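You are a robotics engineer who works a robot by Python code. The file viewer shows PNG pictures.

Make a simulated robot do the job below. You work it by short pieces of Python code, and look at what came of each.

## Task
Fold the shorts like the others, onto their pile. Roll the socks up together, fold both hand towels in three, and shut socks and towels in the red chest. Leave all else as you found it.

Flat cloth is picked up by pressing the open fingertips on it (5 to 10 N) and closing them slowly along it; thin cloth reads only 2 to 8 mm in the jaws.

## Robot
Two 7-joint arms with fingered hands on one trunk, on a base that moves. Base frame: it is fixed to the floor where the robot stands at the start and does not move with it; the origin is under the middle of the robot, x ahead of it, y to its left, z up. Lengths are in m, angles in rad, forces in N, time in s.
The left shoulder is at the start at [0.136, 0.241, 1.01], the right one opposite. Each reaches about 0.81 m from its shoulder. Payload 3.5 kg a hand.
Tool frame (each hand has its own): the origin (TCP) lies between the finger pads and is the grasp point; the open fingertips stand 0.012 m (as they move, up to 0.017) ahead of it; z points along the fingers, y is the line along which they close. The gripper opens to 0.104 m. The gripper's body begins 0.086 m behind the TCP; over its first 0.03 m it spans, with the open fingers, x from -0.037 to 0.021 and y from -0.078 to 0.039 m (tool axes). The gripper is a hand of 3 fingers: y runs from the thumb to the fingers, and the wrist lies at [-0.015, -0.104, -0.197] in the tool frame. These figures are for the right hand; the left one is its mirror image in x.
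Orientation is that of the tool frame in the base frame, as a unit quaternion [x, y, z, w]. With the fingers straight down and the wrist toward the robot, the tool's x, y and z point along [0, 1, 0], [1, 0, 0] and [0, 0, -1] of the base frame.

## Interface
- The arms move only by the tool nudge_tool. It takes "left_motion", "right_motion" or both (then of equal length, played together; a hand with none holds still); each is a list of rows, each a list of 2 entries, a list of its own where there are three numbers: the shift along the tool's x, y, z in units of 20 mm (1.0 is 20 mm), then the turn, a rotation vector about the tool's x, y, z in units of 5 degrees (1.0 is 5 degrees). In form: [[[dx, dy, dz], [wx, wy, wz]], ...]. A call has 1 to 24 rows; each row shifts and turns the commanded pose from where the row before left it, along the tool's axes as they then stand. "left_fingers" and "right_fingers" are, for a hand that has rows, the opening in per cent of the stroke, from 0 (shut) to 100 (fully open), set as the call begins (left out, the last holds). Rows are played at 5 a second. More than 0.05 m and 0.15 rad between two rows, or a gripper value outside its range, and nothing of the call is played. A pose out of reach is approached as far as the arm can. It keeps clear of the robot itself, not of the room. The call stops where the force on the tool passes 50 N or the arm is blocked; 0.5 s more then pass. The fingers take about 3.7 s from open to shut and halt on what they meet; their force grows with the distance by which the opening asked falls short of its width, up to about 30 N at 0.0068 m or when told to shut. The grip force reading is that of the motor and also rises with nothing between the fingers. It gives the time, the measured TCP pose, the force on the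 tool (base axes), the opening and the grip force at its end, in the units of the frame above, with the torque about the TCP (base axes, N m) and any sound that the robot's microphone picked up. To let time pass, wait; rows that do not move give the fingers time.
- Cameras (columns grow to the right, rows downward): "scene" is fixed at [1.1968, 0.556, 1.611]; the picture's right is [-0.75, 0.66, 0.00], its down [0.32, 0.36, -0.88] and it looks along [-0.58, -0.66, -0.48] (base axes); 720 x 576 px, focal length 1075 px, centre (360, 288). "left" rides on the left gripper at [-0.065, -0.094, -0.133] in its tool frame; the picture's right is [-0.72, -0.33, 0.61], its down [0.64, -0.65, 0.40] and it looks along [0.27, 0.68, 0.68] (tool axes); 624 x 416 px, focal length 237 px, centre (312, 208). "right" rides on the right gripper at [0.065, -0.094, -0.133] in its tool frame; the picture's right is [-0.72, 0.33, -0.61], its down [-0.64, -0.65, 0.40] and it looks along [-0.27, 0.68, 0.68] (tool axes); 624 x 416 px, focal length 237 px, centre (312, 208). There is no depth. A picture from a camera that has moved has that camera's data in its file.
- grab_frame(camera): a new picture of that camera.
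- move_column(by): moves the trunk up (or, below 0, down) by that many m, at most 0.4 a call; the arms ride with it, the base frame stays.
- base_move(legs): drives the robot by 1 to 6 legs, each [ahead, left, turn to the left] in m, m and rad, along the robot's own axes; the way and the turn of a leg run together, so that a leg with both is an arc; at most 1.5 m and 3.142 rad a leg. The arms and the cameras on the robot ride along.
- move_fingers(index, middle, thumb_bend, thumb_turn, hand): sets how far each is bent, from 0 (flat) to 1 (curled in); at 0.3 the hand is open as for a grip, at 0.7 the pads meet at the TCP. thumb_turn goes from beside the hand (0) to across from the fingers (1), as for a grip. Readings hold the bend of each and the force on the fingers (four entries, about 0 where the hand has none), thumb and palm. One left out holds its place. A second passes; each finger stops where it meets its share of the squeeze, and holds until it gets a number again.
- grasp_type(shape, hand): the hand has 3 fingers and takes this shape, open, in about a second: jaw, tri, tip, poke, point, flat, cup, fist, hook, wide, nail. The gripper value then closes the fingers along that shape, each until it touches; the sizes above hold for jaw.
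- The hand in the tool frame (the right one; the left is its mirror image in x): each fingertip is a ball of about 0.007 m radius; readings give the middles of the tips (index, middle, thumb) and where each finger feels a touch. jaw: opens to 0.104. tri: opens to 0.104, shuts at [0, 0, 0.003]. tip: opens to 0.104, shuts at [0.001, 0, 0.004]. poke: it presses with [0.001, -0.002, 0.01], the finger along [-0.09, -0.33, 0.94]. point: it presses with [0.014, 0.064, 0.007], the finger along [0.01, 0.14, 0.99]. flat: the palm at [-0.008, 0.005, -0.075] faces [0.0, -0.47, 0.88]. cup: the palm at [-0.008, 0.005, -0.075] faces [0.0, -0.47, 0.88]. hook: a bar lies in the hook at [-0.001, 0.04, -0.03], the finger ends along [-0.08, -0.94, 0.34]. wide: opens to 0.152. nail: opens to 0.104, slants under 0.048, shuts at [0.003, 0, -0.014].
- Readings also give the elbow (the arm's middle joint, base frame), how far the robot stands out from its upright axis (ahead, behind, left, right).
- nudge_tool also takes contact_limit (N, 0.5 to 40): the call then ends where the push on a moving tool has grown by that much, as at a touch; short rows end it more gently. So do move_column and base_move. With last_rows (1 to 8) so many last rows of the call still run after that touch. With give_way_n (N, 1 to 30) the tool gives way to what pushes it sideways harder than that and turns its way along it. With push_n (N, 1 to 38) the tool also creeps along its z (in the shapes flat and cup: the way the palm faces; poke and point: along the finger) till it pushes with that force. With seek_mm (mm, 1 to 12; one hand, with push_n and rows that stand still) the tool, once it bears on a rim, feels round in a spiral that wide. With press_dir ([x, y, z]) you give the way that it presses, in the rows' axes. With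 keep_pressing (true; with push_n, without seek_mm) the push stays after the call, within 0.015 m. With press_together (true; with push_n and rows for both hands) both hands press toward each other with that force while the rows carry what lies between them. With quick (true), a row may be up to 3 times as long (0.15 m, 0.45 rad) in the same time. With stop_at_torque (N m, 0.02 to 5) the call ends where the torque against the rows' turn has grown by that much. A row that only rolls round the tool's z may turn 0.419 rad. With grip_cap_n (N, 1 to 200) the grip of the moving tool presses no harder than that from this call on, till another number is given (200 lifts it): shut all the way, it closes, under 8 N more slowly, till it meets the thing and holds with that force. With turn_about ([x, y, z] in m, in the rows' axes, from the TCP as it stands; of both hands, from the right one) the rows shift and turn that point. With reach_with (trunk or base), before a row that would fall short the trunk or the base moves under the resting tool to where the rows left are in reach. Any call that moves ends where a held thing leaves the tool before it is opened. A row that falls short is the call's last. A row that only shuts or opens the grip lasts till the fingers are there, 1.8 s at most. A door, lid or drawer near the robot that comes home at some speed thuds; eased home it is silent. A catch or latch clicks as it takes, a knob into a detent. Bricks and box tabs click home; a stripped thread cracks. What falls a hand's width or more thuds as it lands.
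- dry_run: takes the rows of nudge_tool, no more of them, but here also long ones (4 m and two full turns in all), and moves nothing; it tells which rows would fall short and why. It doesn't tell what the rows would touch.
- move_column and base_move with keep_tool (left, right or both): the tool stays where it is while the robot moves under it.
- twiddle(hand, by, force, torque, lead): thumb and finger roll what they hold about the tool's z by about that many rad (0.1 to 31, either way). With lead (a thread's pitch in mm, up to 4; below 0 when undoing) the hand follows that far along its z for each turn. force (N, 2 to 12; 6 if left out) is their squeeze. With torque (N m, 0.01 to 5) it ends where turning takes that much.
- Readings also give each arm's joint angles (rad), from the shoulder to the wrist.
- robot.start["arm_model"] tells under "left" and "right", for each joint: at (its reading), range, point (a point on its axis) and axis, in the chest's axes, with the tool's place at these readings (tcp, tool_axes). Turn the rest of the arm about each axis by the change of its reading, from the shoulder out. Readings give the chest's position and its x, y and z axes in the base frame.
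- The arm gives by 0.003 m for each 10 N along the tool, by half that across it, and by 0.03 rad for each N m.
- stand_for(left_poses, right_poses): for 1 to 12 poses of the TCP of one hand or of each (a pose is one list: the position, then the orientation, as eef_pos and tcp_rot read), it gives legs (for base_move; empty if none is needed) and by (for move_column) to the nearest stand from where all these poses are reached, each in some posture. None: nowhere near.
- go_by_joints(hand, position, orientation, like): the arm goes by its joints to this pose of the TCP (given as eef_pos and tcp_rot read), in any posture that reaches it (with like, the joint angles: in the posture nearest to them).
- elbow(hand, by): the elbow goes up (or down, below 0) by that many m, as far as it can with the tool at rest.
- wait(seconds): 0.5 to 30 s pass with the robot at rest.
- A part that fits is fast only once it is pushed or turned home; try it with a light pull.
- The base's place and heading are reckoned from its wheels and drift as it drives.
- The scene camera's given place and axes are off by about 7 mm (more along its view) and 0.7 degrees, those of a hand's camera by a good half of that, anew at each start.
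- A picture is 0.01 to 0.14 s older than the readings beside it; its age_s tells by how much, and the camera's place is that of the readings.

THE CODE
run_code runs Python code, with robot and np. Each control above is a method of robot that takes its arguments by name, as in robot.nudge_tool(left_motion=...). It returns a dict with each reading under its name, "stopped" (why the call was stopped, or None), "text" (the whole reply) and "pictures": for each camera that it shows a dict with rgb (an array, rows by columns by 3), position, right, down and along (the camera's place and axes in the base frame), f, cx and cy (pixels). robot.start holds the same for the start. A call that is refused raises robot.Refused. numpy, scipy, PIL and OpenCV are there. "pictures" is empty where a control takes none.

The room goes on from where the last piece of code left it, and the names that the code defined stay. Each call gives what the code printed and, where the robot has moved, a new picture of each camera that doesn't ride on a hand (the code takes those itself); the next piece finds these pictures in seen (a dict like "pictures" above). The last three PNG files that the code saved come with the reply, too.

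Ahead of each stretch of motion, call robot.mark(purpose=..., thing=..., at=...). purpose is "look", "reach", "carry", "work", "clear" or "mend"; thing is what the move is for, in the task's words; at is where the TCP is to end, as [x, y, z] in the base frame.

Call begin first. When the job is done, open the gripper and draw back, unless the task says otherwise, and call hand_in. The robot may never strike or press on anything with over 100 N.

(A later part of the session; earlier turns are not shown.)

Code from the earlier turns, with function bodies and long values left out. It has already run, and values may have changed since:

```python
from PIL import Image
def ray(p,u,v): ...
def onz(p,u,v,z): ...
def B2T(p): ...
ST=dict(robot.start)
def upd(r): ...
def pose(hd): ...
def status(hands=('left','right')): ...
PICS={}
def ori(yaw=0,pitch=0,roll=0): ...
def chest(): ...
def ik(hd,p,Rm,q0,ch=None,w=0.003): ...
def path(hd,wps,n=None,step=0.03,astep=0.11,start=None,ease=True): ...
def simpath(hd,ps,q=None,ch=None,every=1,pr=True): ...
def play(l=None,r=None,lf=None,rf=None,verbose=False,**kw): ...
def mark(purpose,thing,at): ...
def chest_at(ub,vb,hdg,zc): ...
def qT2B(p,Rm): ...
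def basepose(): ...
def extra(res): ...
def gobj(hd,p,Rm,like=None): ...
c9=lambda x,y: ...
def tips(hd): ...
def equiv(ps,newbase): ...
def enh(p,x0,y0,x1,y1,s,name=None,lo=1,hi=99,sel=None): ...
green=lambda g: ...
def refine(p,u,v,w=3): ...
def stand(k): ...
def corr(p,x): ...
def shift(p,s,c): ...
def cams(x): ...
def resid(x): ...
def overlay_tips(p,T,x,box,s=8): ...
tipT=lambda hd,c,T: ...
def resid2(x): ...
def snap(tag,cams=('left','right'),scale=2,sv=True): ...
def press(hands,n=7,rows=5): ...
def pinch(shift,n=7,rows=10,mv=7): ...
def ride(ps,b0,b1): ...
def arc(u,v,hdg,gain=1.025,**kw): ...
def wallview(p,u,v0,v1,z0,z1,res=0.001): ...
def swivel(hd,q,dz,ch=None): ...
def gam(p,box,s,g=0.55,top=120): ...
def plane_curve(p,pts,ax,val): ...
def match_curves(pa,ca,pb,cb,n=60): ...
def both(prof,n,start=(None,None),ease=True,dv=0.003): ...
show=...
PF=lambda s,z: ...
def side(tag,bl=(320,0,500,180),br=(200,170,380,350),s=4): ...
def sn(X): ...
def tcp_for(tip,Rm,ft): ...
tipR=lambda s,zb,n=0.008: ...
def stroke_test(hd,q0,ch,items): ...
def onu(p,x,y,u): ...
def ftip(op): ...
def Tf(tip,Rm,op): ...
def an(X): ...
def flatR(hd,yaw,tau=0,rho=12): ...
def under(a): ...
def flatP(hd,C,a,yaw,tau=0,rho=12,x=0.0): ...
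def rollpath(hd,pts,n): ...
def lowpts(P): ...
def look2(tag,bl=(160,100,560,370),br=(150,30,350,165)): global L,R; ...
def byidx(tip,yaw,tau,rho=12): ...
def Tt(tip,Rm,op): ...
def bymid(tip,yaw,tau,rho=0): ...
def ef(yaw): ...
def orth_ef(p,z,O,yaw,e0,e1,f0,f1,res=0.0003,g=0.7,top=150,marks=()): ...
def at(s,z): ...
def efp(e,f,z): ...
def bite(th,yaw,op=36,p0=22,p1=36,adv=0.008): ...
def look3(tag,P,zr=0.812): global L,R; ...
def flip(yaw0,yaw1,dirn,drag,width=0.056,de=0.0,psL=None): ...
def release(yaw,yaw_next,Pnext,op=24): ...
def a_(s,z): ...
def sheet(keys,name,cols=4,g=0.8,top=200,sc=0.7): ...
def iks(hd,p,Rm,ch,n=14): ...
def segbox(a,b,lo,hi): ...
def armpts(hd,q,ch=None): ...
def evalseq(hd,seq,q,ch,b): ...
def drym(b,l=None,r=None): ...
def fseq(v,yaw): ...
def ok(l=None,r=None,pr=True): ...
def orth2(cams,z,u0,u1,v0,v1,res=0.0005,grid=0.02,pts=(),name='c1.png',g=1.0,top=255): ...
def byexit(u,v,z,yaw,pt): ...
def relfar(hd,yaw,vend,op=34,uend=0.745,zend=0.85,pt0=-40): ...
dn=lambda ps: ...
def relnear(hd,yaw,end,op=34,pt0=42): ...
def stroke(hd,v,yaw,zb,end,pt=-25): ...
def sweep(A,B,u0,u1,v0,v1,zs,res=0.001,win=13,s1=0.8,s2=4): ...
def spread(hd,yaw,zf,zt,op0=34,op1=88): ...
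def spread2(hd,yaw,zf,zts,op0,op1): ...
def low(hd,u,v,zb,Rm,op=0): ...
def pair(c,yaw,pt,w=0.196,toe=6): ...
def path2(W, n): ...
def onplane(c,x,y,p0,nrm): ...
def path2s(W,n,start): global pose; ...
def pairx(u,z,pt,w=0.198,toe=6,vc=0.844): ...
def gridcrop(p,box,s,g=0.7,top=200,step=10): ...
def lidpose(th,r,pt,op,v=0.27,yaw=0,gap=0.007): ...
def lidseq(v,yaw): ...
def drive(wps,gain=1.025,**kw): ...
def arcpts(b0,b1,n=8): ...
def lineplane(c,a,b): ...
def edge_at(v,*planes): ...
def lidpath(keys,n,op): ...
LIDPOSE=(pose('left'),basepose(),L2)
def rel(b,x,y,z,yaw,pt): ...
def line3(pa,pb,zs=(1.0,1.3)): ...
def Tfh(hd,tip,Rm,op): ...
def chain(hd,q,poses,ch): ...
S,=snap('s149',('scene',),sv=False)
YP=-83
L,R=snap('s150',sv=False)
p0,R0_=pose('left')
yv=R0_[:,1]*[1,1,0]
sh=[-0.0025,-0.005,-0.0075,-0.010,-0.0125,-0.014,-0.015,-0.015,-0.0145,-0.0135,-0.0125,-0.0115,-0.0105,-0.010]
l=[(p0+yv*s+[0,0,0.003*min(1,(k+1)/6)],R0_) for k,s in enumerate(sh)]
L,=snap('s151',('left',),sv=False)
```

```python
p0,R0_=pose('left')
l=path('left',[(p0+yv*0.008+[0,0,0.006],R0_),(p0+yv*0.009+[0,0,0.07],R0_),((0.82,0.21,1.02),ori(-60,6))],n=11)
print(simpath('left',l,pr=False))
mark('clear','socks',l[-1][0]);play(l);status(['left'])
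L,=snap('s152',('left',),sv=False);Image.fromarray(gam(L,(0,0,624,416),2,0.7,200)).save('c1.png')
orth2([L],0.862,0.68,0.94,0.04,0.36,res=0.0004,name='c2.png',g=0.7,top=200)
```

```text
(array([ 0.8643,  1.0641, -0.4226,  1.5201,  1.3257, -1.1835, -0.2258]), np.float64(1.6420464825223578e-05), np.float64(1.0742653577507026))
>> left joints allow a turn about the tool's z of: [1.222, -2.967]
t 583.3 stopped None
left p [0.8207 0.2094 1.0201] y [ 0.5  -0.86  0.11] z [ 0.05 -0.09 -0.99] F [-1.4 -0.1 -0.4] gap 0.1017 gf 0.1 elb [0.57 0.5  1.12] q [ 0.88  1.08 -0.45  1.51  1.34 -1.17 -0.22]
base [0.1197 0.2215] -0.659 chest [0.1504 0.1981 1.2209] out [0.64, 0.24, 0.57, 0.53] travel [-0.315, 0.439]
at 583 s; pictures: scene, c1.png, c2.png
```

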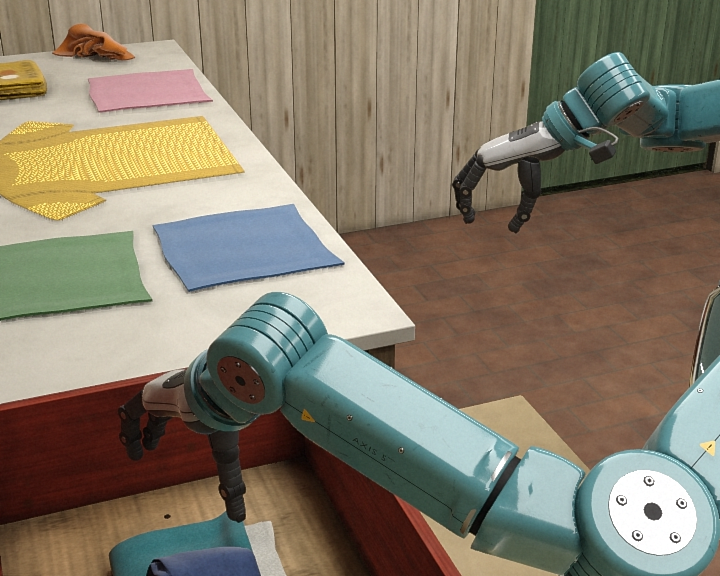

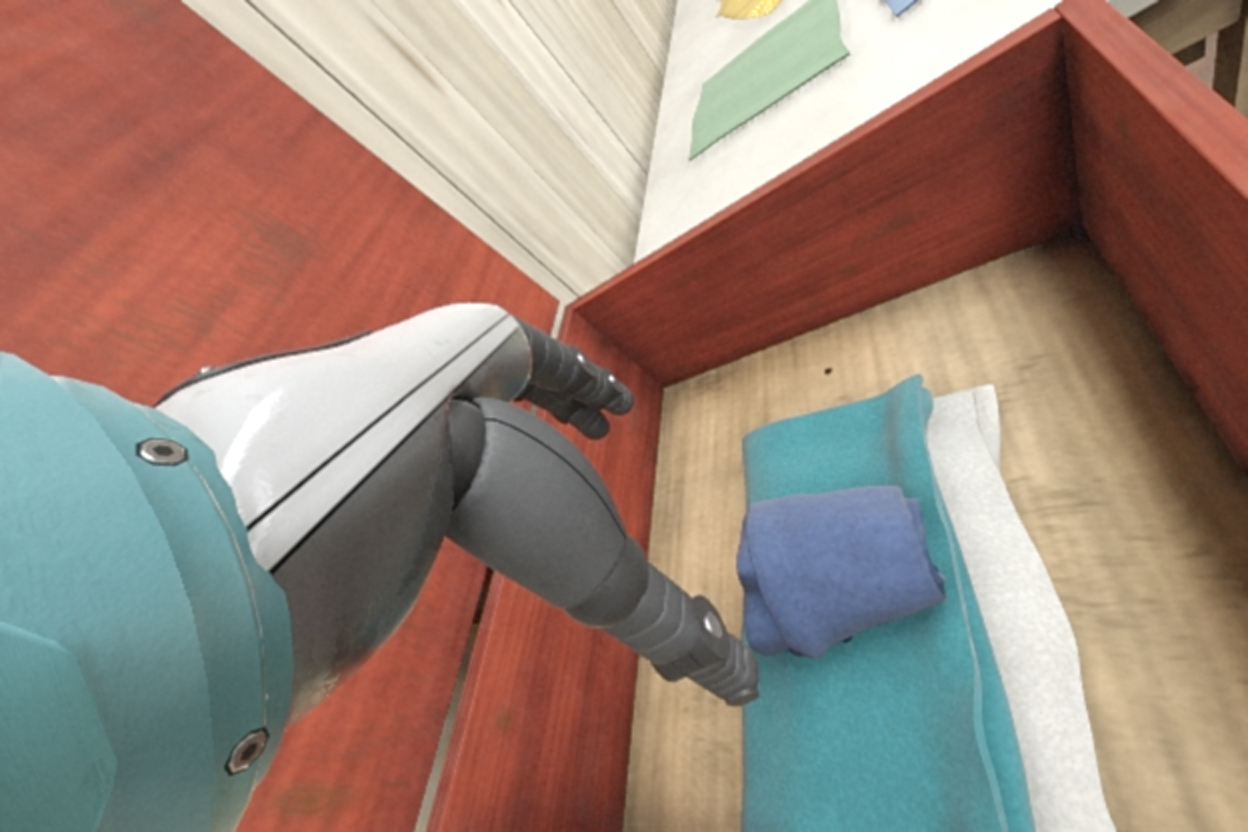

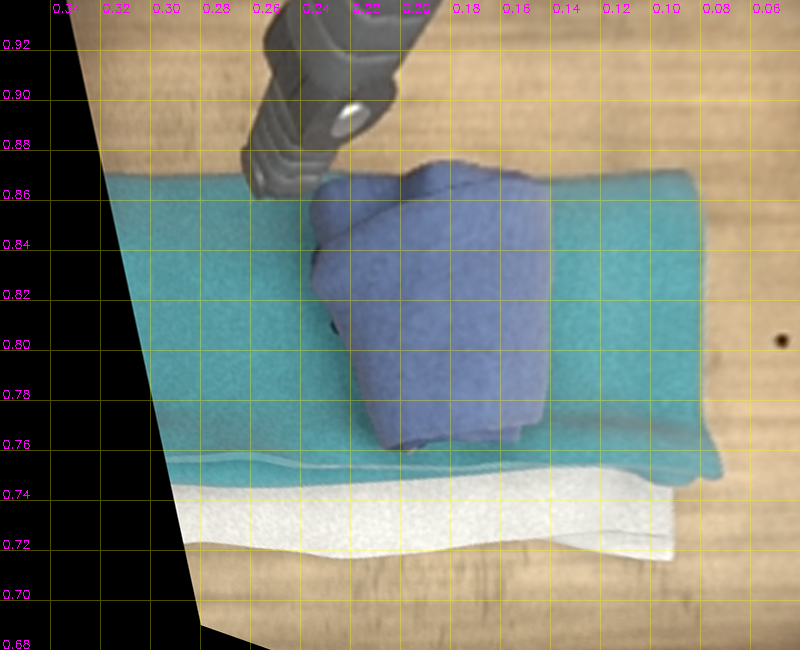

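```python
print(LIDPOSE)
for nm,(x,y) in {'front-right inner':(1060/2,9/2),'rear-right inner':(576/2,309/2),'front inner pt':(1248/2,208/2)}.items():
    print(nm,onz(L,x,y,0.958))
La=PICS['s149_l']
orth2([L,La,PICS['s126_l'],PICS['s126_r']],0.958,0.58,1.06,-0.10,0.40,res=0.001,name='c1.png',g=0.8,top=200)
show(PICS['s125_l'],PICS['s126_l'],'c2.png',0.8,200)
```

```text
((array([1.0325, 0.265 , 1.3207]), array([[ 0.0021,  0.8242,  0.5663],
       [ 1.    , -0.0008, -0.0027],
       [-0.0018,  0.5663, -0.8242]])), (np.float64(0.10547619430145193), np.float64(0.20877936305028416), np.float64(-38.669807764804716)), {'position': array([0.8762, 0.2048, 1.3798]), 'right': array([ 0.0847, -0.7149, -0.694 ]), 'down': array([-0.3003,  0.6458, -0.702 ]), 'along': array([ 0.9501,  0.2679, -0.1601]), 'f': 236.9, 'cx': 312.0, 'cy': 208.0, 'age_s': 0.046, 'rgb': array([[[191, 180, 161],
        [198, 187, 168],
        [199, 188, 169],
        ...,
        [128,  55,  42],
        [123,  52,  39],
        [123,  54,  41]],

       [[195, 186, 166],
        [197, 187, 168],
        [198, 187, 168],
        ...,
        [128,  55,  42],
        [125,  54,  41],
        [123,  54,  40]],

       [[195, 187, 166],
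        [197, 187, 167],
        [199, 188, 169],
        ...,
        [127,  56,  42],
        [126,  55,  42],
        [124,  56,  42]],

       ...,

       [[ 51,  78,  71],
        [ 52,  80,  73],
        [ 54,  82,  75],
        ...,
        [106,  41,  29],
        [106,  40,  29],
        [104,  37,  27]],

       [[ 50,  78,  70],
        [ 53,  81,  74],
        [ 55,  82,  76],
        ...,
        [106,  41,  29],
        [106,  39,  28],
        [105,  39,  28]],

       [[ 48,  76,  69],
        [ 51,  79,  71],
        [ 52,  80,  72],
        ...,
        [103,  36,  26],
        [104,  37,  28],
        [104,  38,  28]]], shape=(416, 624, 3), dtype=uint8)})
front-right inner [ 0.6412 -0.057   0.958 ]
rear-right inner [ 0.9942 -0.0373  0.958 ]
front inner pt [0.6389 0.1107 0.958 ]
at 583 s; pictures: c1.png, c2.png
```

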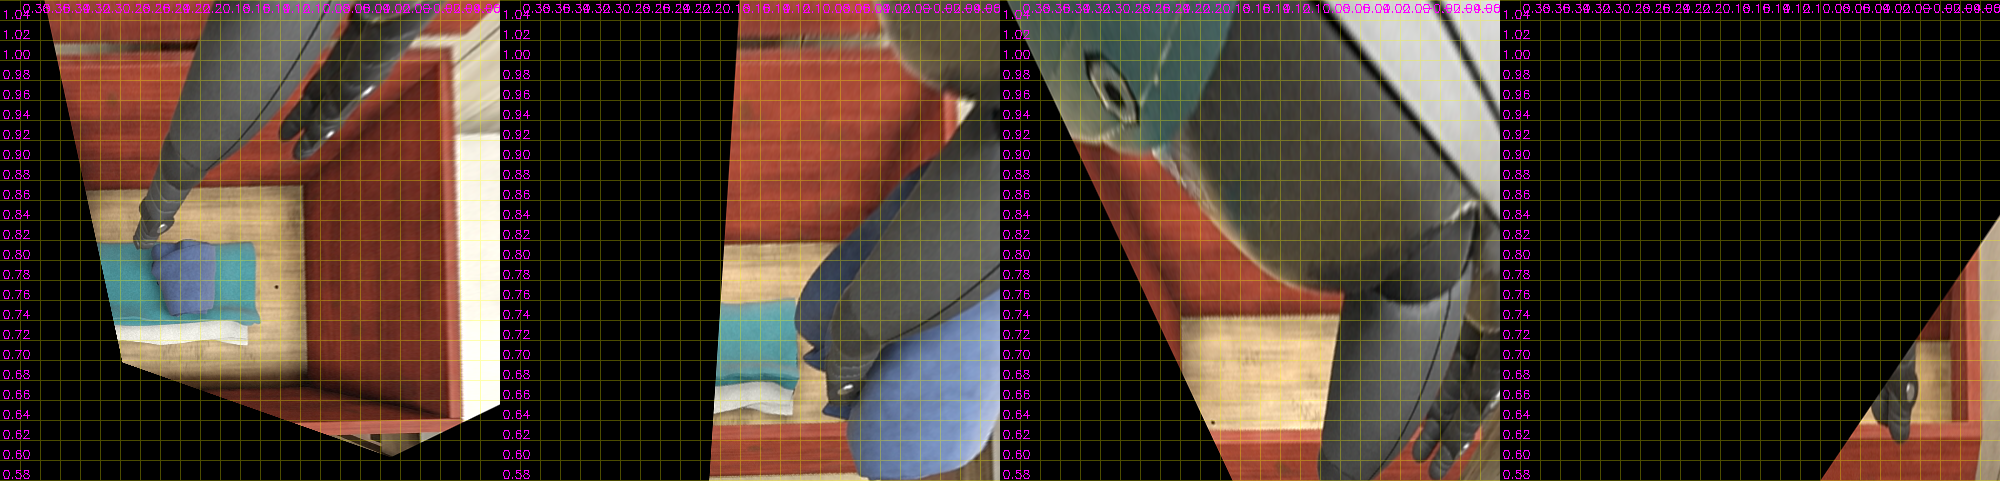

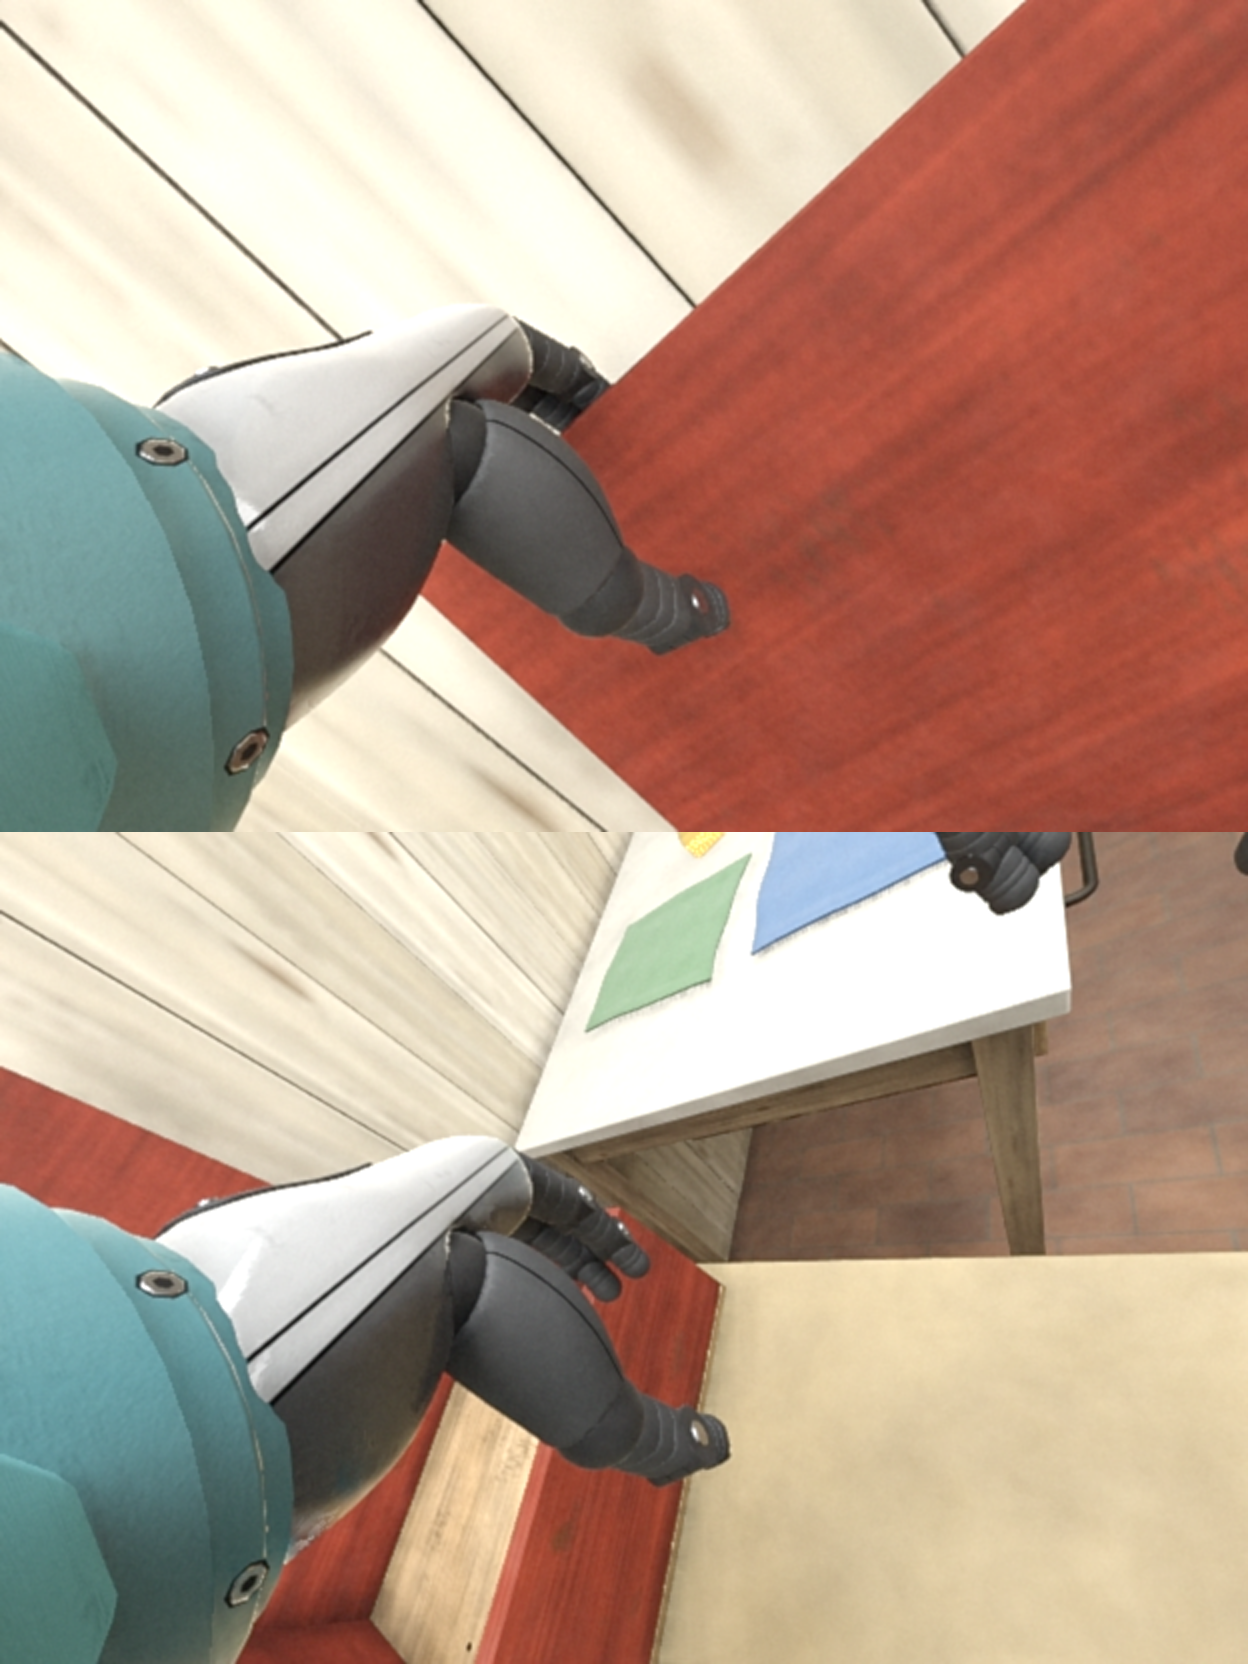

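```python
HU=0.9855;VL=0.278;b0=basepose();ch=chest_at(*b0,1.32)
cp0,cR0=chest();p0,R0_=pose('left');stp=(p0+[0,0,0.1],R0_)
top=(np.array([1.037,VL,1.3207]),ori(0,34))
W1_=[((0.87,0.25,1.29),ori(-20,24)),((0.96,VL-0.003,1.372),ori(-3,33)),(top[0]+[-0.006,0,0.053],top[1])]
ps=path('left',W1_,n=16,start=stp)+[top]
KEYS=[(95,0.34,34),(88,0.335,34),(76,0.335,36),(60,0.335,42),(35,0.337,56),(17,0.347,72),(8,0.368,79),(4.2,0.378,80)]
ps+=lidpath(KEYS,24,36)+[lidpose(-1,0.379,80,36,VL)]
q=np.array(ST['left_joint angles'])
for i,(p,Rm) in enumerate(ps):
    q,e,el=ik('left',p,Rm,q,ch);A=armpts('left',q,ch);T=[p+Rm@t for t in ftip(62 if i<17 else 36)]
    if i%2==0 or i==len(ps)-1: print(i,p.round(3),q.round(2),round(e,4),'elb',el.round(2),'wr',A[5].round(2),'f',T[0].round(3),'t',T[1].round(3))
```

```text
0 [0.821 0.211 1.129] [ 0.91  0.98 -0.52  1.37  1.29 -1.18 -0.25] 0.0 elb [0.56 0.49 1.23] wr [0.77 0.33 1.31] f [0.843 0.179 1.129] t [0.8   0.244 1.121]
2 [0.825 0.22  1.169] [ 0.91  1.05 -0.49  1.5   1.18 -1.17 -0.01] 0.0 elb [0.55 0.51 1.24] wr [0.74 0.33 1.34] f [0.852 0.192 1.172] t [0.8   0.249 1.159]
4 [0.838 0.232 1.218] [ 0.95  1.08 -0.46  1.59  1.01 -1.2   0.24] 0.0 elb [0.55 0.52 1.25] wr [0.72 0.34 1.38] f [0.87  0.209 1.225] t [0.809 0.255 1.205]
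6 [0.857 0.243 1.264] [ 1.03  1.06 -0.46  1.62  0.83 -1.27  0.43] 0.0 elb [0.56 0.51 1.26] wr [0.71 0.33 1.41] f [0.892 0.228 1.274] t [0.825 0.259 1.247]
8 [0.881 0.255 1.308] [ 1.15  1.   -0.49  1.57  0.65 -1.34  0.53] 0.0 elb [0.57 0.49 1.27] wr [0.71 0.32 1.44] f [0.917 0.246 1.321] t [0.848 0.265 1.289]
10 [0.923 0.269 1.356] [ 1.33  0.9  -0.54  1.36  0.48 -1.32  0.51] 0.0 elb [0.58 0.46 1.29] wr [0.74 0.31 1.47] f [0.959 0.265 1.371] t [0.891 0.274 1.334]
12 [0.974 0.276 1.373] [ 1.46  0.79 -0.6   1.07  0.32 -1.19  0.51] 0.0 elb [0.59 0.42 1.32] wr [0.78 0.3  1.48] f [1.009 0.277 1.39 ] t [0.943 0.277 1.349]
14 [1.021 0.278 1.374] [ 1.64  0.64 -0.65  0.59  0.26 -0.94  0.42] 0.0001 elb [0.59 0.37 1.36] wr [0.82 0.29 1.48] f [1.056 0.28  1.392] t [0.99  0.278 1.349]
16 [1.037 0.278 1.321] [ 1.56  0.63 -0.65  0.54  0.24 -0.82  0.48] 0.0001 elb [0.59 0.37 1.34] wr [0.84 0.29 1.43] f [1.072 0.28  1.339] t [1.006 0.278 1.296]
18 [1.01  0.278 1.315] [ 1.4   0.75 -0.63  0.9   0.25 -1.    0.58] 0.0 elb [0.59 0.41 1.3 ] wr [0.81 0.29 1.42] f [1.034 0.28  1.326] t [0.99  0.278 1.298]
20 [0.97  0.278 1.311] [ 1.26  0.86 -0.6   1.23  0.26 -1.16  0.69] 0.0 elb [0.58 0.44 1.28] wr [0.77 0.29 1.42] f [0.994 0.28  1.322] t [0.95  0.278 1.294]
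22 [0.918 0.278 1.302] [ 1.1   0.97 -0.57  1.56  0.25 -1.3   0.83] 0.0 elb [0.57 0.48 1.26] wr [0.72 0.29 1.4 ] f [0.942 0.28  1.314] t [0.899 0.278 1.285]
24 [0.869 0.278 1.286] [ 0.94  1.08 -0.54  1.85  0.2  -1.4   1.  ] 0.0 elb [0.55 0.52 1.25] wr [0.66 0.29 1.37] f [0.891 0.28  1.299] t [0.85  0.278 1.268]
26 [0.822 0.278 1.263] [ 0.77  1.17 -0.54  2.09  0.1  -1.47  1.18] 0.0 elb [0.54 0.55 1.24] wr [0.61 0.29 1.34] f [0.843 0.28  1.277] t [0.804 0.278 1.243]
28 [0.778 0.278 1.233] [ 0.61  1.22 -0.58  2.27 -0.08 -1.55  1.35] 0.0 elb [0.52 0.56 1.24] wr [0.56 0.29 1.29] f [0.799 0.28  1.248] t [0.763 0.278 1.212]
30 [0.74  0.278 1.197] [ 0.46  1.22 -0.68  2.38 -0.36 -1.64  1.48] 0.0 elb [0.51 0.57 1.22] wr [0.52 0.29 1.24] f [0.759 0.28  1.215] t [0.726 0.278 1.175]
32 [0.706 0.278 1.157] [ 0.32  1.16 -0.82  2.38 -0.7  -1.71  1.58] 0.0 elb [0.5  0.57 1.19] wr [0.48 0.29 1.17] f [0.723 0.28  1.176] t [0.695 0.278 1.133]
34 [0.675 0.278 1.113] [ 0.22  1.06 -0.98  2.26 -1.07 -1.76  1.68] 0.0 elb [0.48 0.56 1.16] wr [0.45 0.29 1.1 ] f [0.69  0.28  1.135] t [0.668 0.278 1.088]
36 [0.647 0.278 1.065] [ 0.15  0.93 -1.1   2.05 -1.36 -1.83  1.8 ] 0.0 elb [0.46 0.55 1.12] wr [0.43 0.29 1.02] f [0.658 0.28  1.089] t [0.642 0.278 1.04 ]
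38 [0.619 0.278 1.026] [ 0.12  0.82 -1.16  1.86 -1.51 -1.9   1.88] 0.0 elb [0.44 0.54 1.1 ] wr [0.41 0.29 0.96] f [0.629 0.28  1.05 ] t [0.617 0.278 1.   ]
40 [0.61  0.278 1.008] [ 0.1   0.77 -1.18  1.78 -1.54 -1.92  1.93] 0.0 elb [0.43 0.53 1.09] wr [0.4  0.29 0.94] f [0.619 0.28  1.032] t [0.608 0.278 0.982]
41 [0.608 0.278 0.973] [ 0.1   0.7  -1.19  1.62 -1.53 -1.93  2.03] 0.0 elb [0.42 0.52 1.07] wr [0.4  0.29 0.9 ] f [0.617 0.28  0.998] t [0.607 0.278 0.947]
at 583 s; pictures: none, as the robot has not moved
```

```python
mark('reach','red chest lid',top[0])
res=upd(robot.move_column(by=0.10));extra(res);status()
l=path('left',W1_,n=16);print(simpath('left',l,pr=False))
play(l,lf=62);status(['left']);print(tips('left'))
L,=snap('s153',('left',),sv=False);Image.fromarray(gam(L,(0,0,624,416),2,0.7,200)).save('c1.png')
```

```text
t 585.0 stopped None
left p [0.8215 0.209  1.1189] y [ 0.5  -0.86  0.1 ] z [ 0.05 -0.09 -0.99] F [-1.6  0.2 -0.1] gap 0.1017 gf 0.0 elb [0.56 0.48 1.21] q [ 0.85  0.93 -0.35  1.4   1.23 -1.27 -0.3 ]
right p [ 0.346  -0.1806  1.1274] y [ 0.85 -0.5   0.17] z [ 0.15 -0.08 -0.99] F [-0.6  0.8  0.1] gap 0.0439 gf 0.0 elb [ 0.02 -0.24  1.15] q [ 0.73  0.73 -0.62  2.43  0.56 -1.73  0.87]
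base [0.1197 0.2215] -0.659 chest [0.1335 0.2114 1.3209] out [0.64, 0.24, 0.55, 0.5] travel [-0.415, 0.339]
(array([ 1.6458,  0.6384, -0.5239,  0.6413,  0.1823, -0.9652,  0.3866]), np.float64(4.042210440046426e-05), np.float64(1.2083423503007045))
>> left joints allow a turn about the tool's z of: [0.524, -0.349]
t 588.7 stopped None
left p [1.0299 0.2786 1.3763] y [0.83 0.   0.56] z [ 0.56  0.   -0.83] F [-3.3  1.4 -0.4] gap 0.0643 gf 0.0 elb [0.6  0.37 1.35] q [ 1.65  0.64 -0.51  0.64  0.17 -0.97  0.38]
base [0.1197 0.2215] -0.659 chest [0.1329 0.2116 1.3209] out [0.73, 0.24, 0.65, 0.5] travel [-0.415, 0.339]
[[1.0645 0.2722 1.3949]
 [1.0652 0.2896 1.3953]
 [0.9988 0.2784 1.3524]]
at 589 s; pictures: scene, c1.png
```

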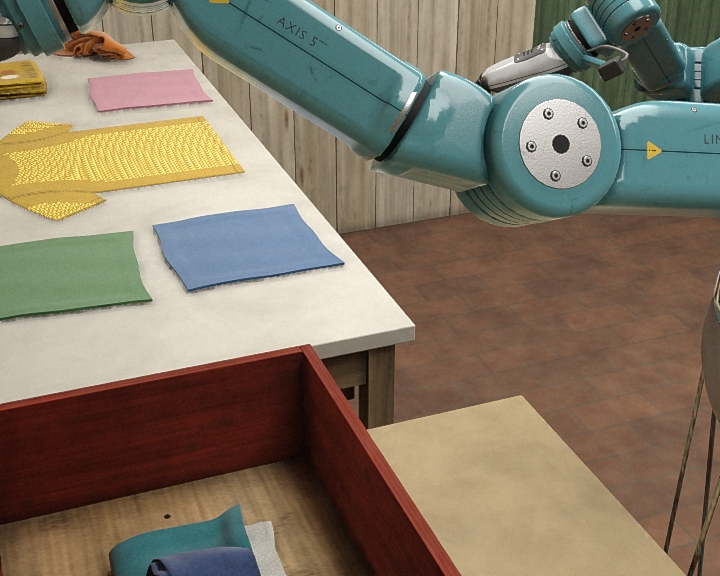

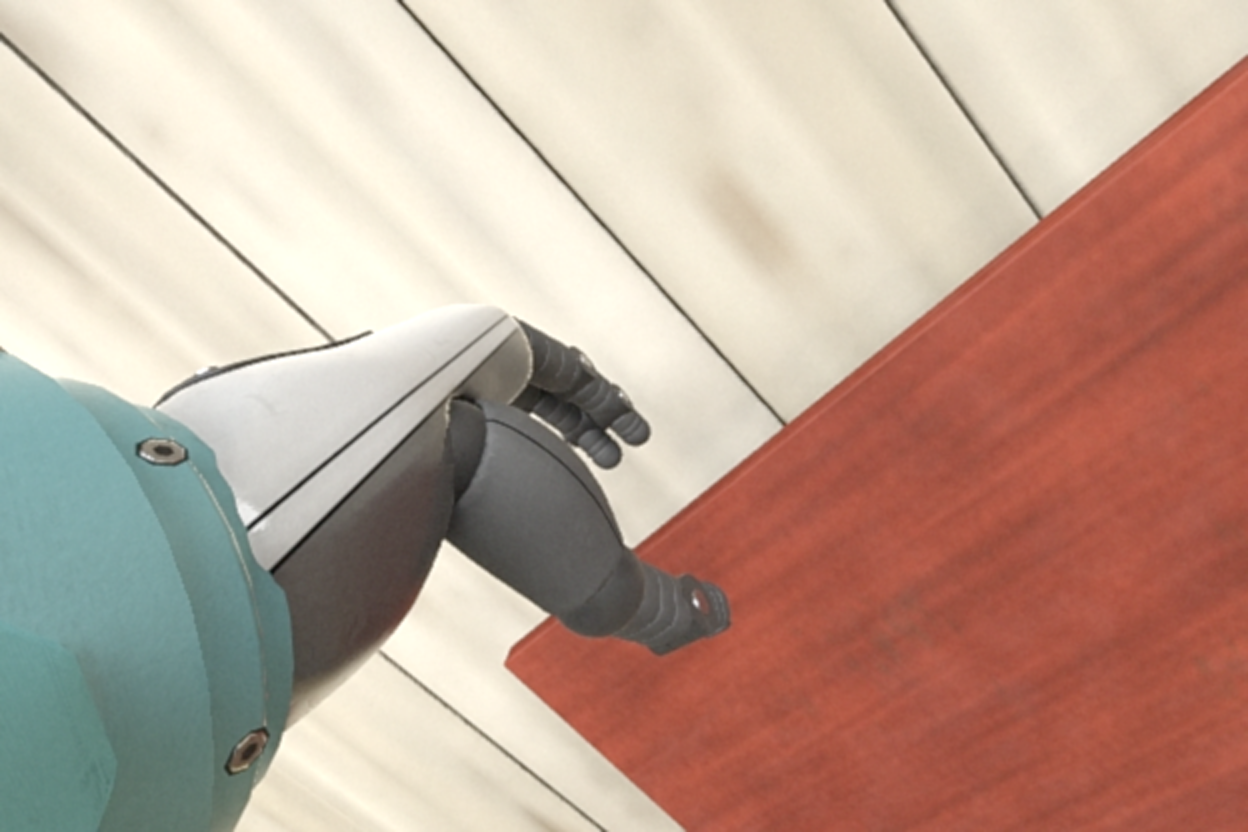

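```python
for x,y in[(505,664),(900,352),(1240,80),(513,648),(900,335),(1240,62)]:
    print(x,y,onz(L,x/2,y/2,1.363).round(4))
La=PICS['s125_l']
print(edge_at(0.27,lineplane(L,(505/2,664/2),(1240/2,80/2)),lineplane(La,(566/2,430/2),(1025/2,2/2))) if False else '')
Image.fromarray(gam(L,(230,150,470,360),5,0.6,160)).save('c1.png')
```

```text
505 664 [1.0312 0.3794 1.363 ]
900 352 [1.034  0.1821 1.363 ]
1240 80 [1.0372 0.0749 1.363 ]
513 648 [1.0391 0.3777 1.363 ]
900 335 [1.0447 0.1763 1.363 ]
1240 62 [1.0467 0.0646 1.363 ]
at 589 s; pictures: c1.png
```

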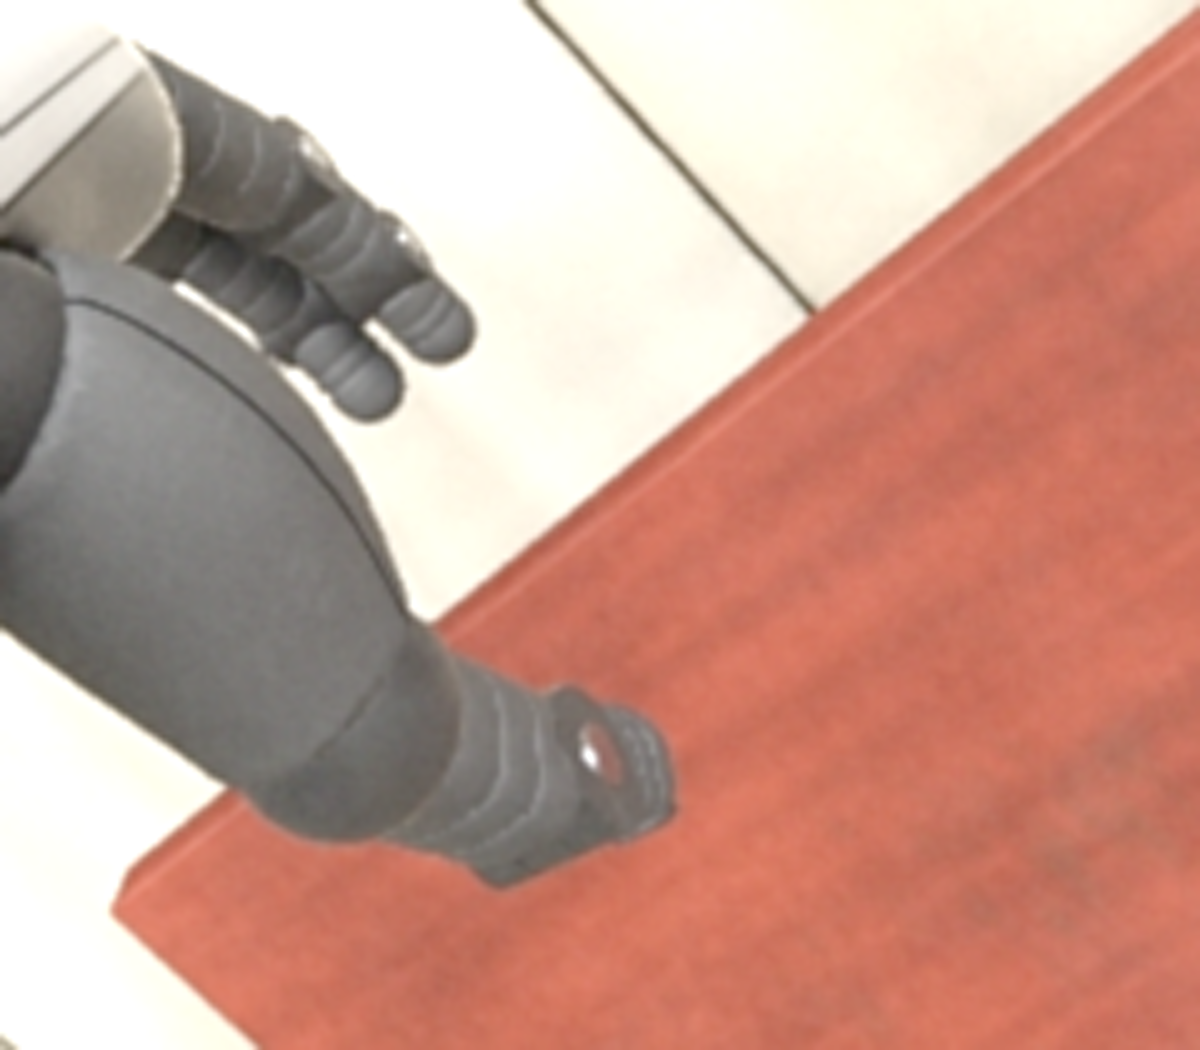

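```python
l=path('left',[(top[0]+[0.002,0,0.001],top[1])],n=5)
play(l);status(['left']);F0=B2T(ST['left_ft_force'])
KEYS=[(96.5,0.34,34),(88,0.335,34),(76,0.335,36),(62,0.335,41)]
l=lidpath(KEYS,13,lambda i:max(34,62-5.4*(i+1)))
print([p[0].round(3) for p in l[:6]])
mark('work','red chest lid',l[-1][0]);play(l,lf=34);status(['left']);print(ST['left_finger forces'],ST['left_touch'])
L,=snap('s154',('left',),sv=False);Image.fromarray(gam(L,(0,0,624,416),2,0.7,200)).save('c1.png')
```

```text
>> left joints allow a turn about the tool's z of: [0.524, -0.524]
t 590.2 stopped None
left p [1.0383 0.2773 1.3205] y [ 0.83 -0.    0.56] z [ 0.56 -0.   -0.83] F [-4.   0.6 -0.3] gap 0.0643 gf 0.0 elb [0.6  0.38 1.31] q [ 1.5   0.66 -0.49  0.71  0.17 -0.91  0.44]
base [0.1197 0.2215] -0.659 chest [0.1329 0.2117 1.3209] out [0.74, 0.24, 0.65, 0.5] travel [-0.415, 0.339]
[array([1.039, 0.278, 1.322]), array([1.023, 0.278, 1.319]), array([1.003, 0.278, 1.316]), array([0.982, 0.278, 1.313]), array([0.962, 0.278, 1.31 ]), array([0.944, 0.278, 1.307])]
>> left joints allow a turn about the tool's z of: [4.014, -3.316]
t 593.3 stopped None
left p [0.8388 0.2783 1.2717] y [ 0.75 -0.    0.66] z [ 0.66 -0.   -0.75] F [-5.4  1.5 -0.8] gap 0.036 gf 0.1 elb [0.55 0.53 1.22] q [ 0.73  1.08 -0.33  2.06  0.12 -1.48  1.01]
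base [0.1197 0.2215] -0.659 chest [0.1329 0.2117 1.3208] out [0.57, 0.24, 0.58, 0.5] travel [-0.415, 0.339]
[0.1, 0.1, 0.1, 0.0, 2.1, 0.0] [None, None, [-0.0004, -0.0209, 0.0036]]
at 593 s; pictures: scene, c1.png
```

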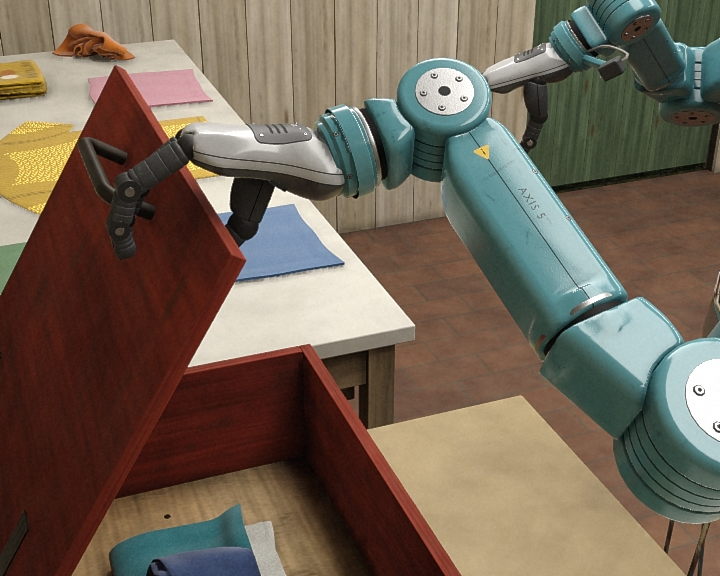

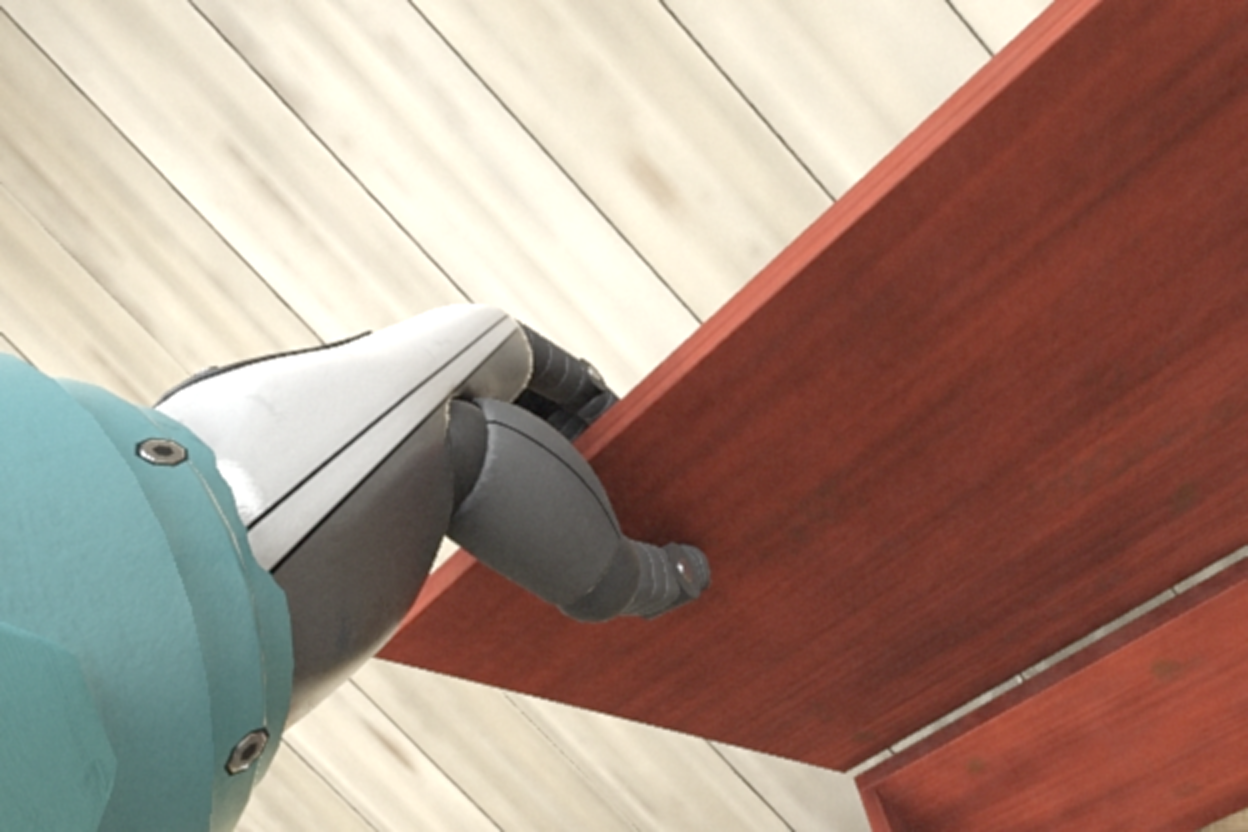

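```python
KEYS=[(62,0.335,41),(35,0.337,56),(17,0.347,72),(11,0.358,77)]
l=lidpath(KEYS,15,34)
print(simpath('left',l,pr=False))
mark('work','red chest lid',l[-1][0]);play(l);status(['left']);print(ST['left_finger forces'],ST['left_touch'],tips('left'))
L,R=snap('s155',sv=False);show(L,R,'c1.png',0.7,200)
orth2([L,PICS['s120_l']],0.958,0.56,0.70,0.10,0.40,res=0.0004,name='c2.png',g=0.6,top=200)
```

```text
(array([-0.0252,  0.8212, -0.9033,  1.9871, -1.5403, -1.7382,  1.825 ]), np.float64(1.8675542032406318e-05), np.float64(1.0970460392557457))
>> left joints allow a turn about the tool's z of: [1.92, -2.094]
t 596.8 stopped None
left p [0.6365 0.2775 1.0461] y [ 0.23 -0.    0.97] z [ 0.97  0.   -0.23] F [-4.9  1.9 -4.8] gap 0.0326 gf 0.1 elb [0.42 0.55 1.09] q [-0.04  0.81 -0.87  1.98 -1.55 -1.72  1.82]
base [0.1197 0.2215] -0.659 chest [0.1334 0.2118 1.3207] out [0.49, 0.24, 0.52, 0.5] travel [-0.415, 0.339]
[0.0, 0.0, 0.1, 0.0, 4.1, 0.1] [None, None, [0.0002, -0.0197, 0.003]] [[0.6465 0.2705 1.0701]
 [0.6458 0.2879 1.0692]
 [0.6348 0.278  1.0201]]
at 597 s; pictures: scene, c1.png, c2.png
```

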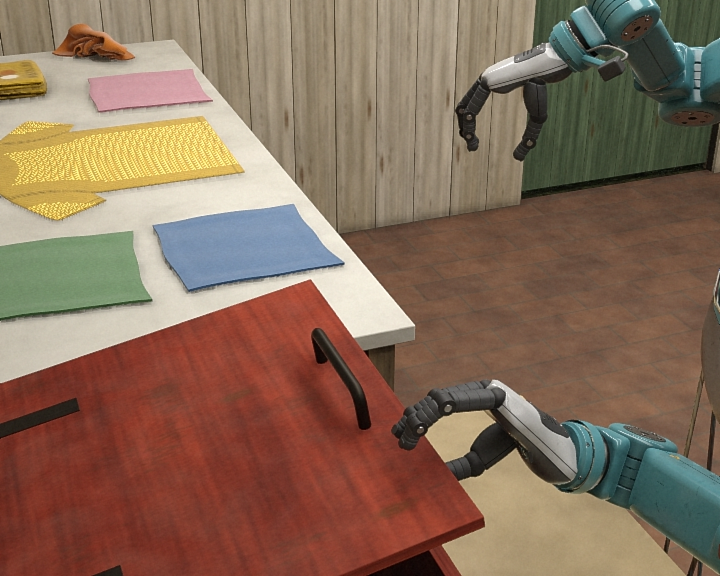

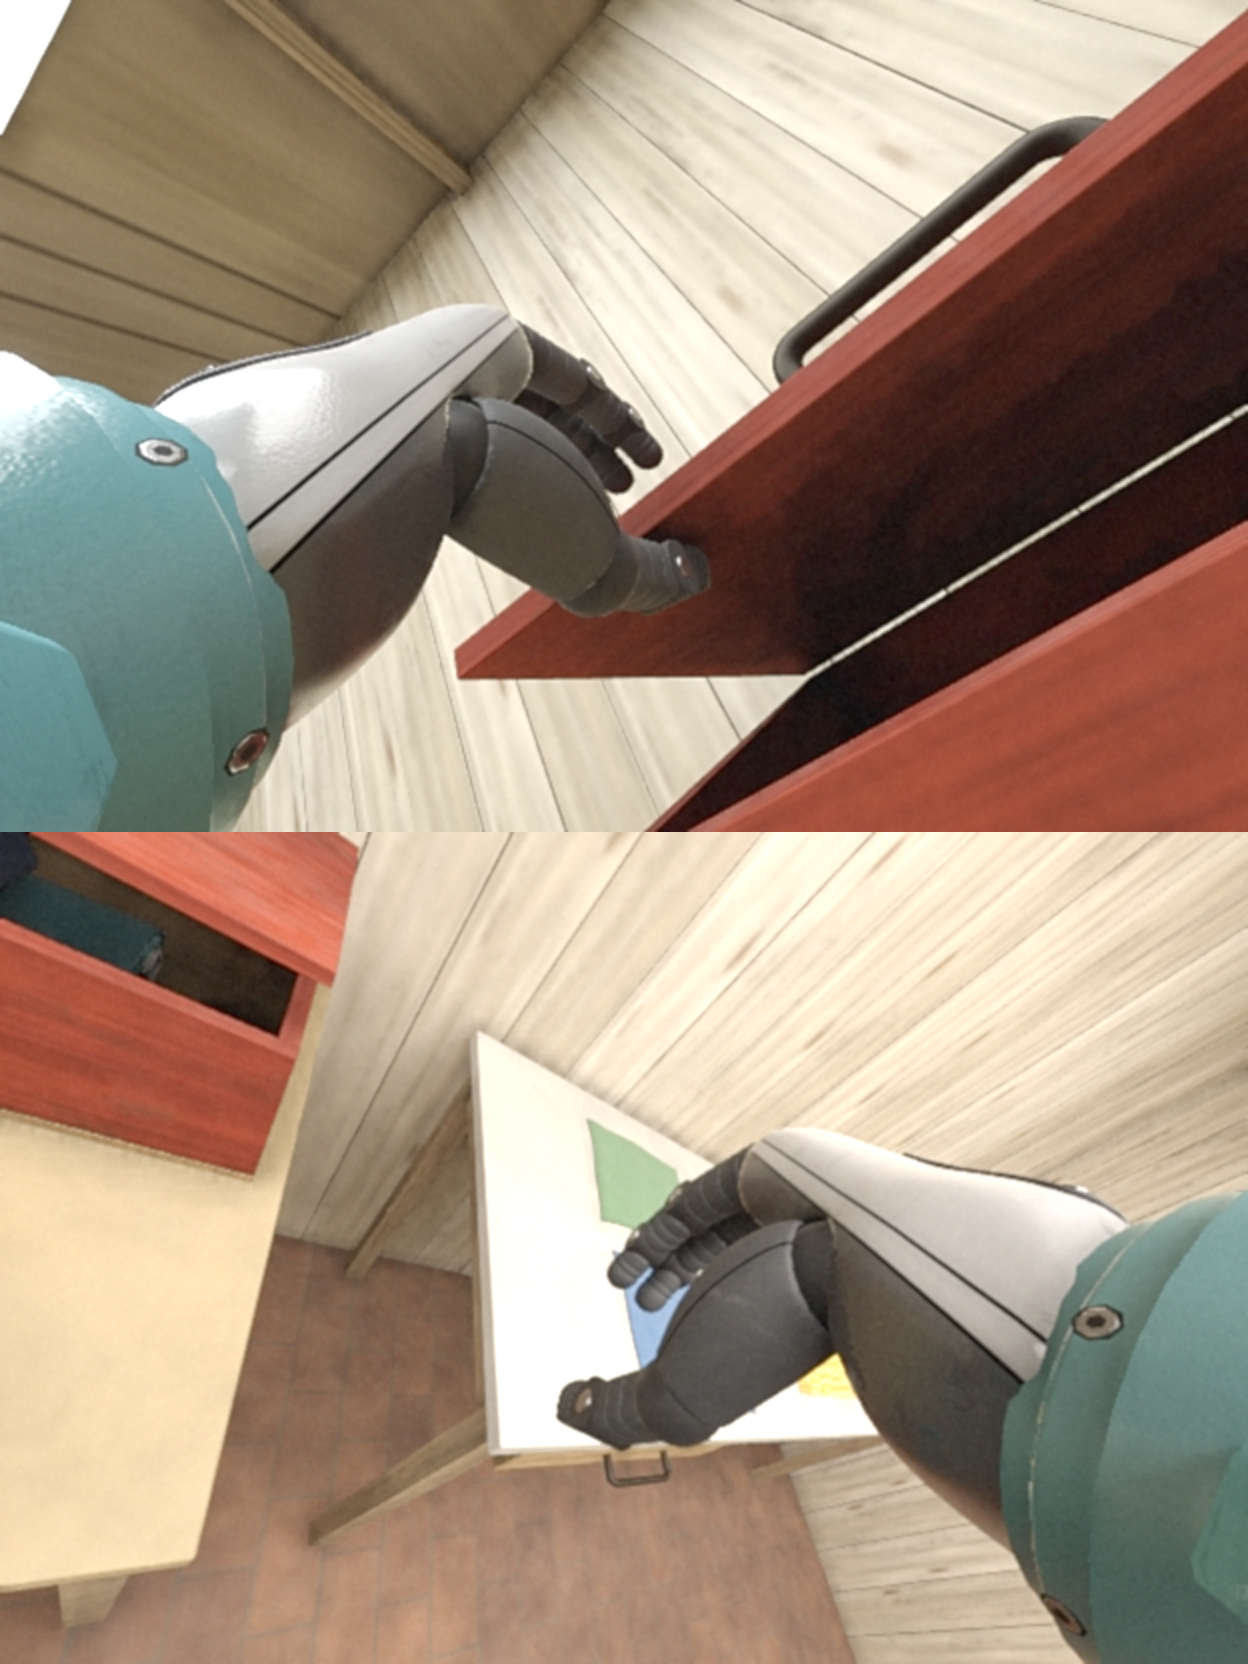

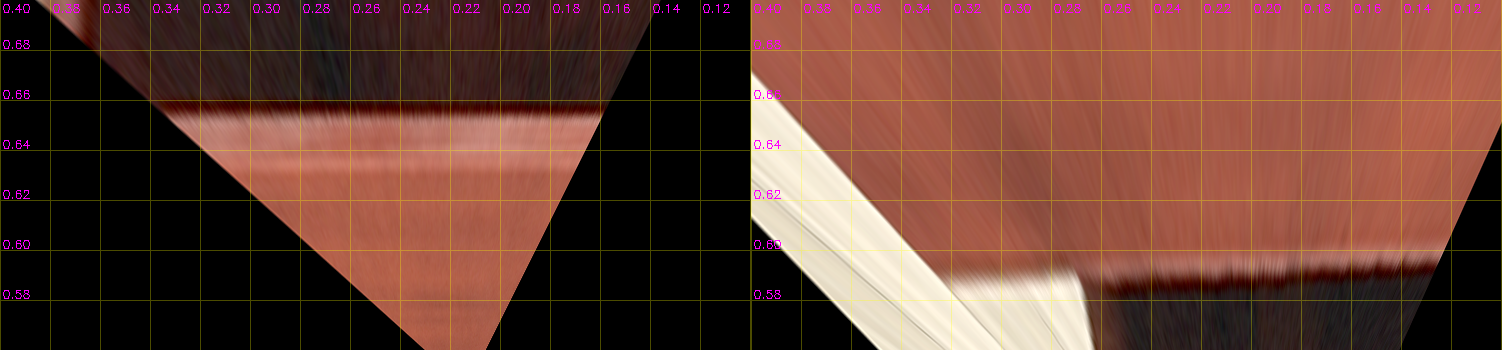

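```python
p,Rm=pose('left');tc=p+Rm@np.array(ST['left_touch'][2]);print('touch',tc)
Hh=np.array([1.005,VL,0.961]);d=tc-Hh;d[1]=0;d/=np.linalg.norm(d);nn=np.array([d[2],0,-d[0]])
for x,y in[(463,678),(700,493),(900,336),(1240,68)]:
    o,dd=ray(L,x/2,y/2);X_=o+dd*((tc-o)@nn)/(dd@nn);r_=(X_-Hh)@d;print(X_.round(4),round(r_,4),'lip u when shut',round(Hh[0]-r_,4))
Image.fromarray(gam(L,(280,180,624,416),4,0.6,160)).save('c1.png')
Lb=PICS['s149_l']
orth2([Lb],0.959,0.58,0.68,0.0,0.2,res=0.00025,name='c2.png',g=0.6,top=200)
```

```text
touch [0.635  0.2777 1.0262]
[0.6083 0.3611 1.0309] 0.4028 lip u when shut 0.6022
[0.6111 0.2531 1.0304] 0.4 lip u when shut 0.605
[0.6125 0.1859 1.0302] 0.3986 lip u when shut 0.6064
[0.6138 0.1031 1.03  ] 0.3972 lip u when shut 0.6078
at 597 s; pictures: c1.png, c2.png
```

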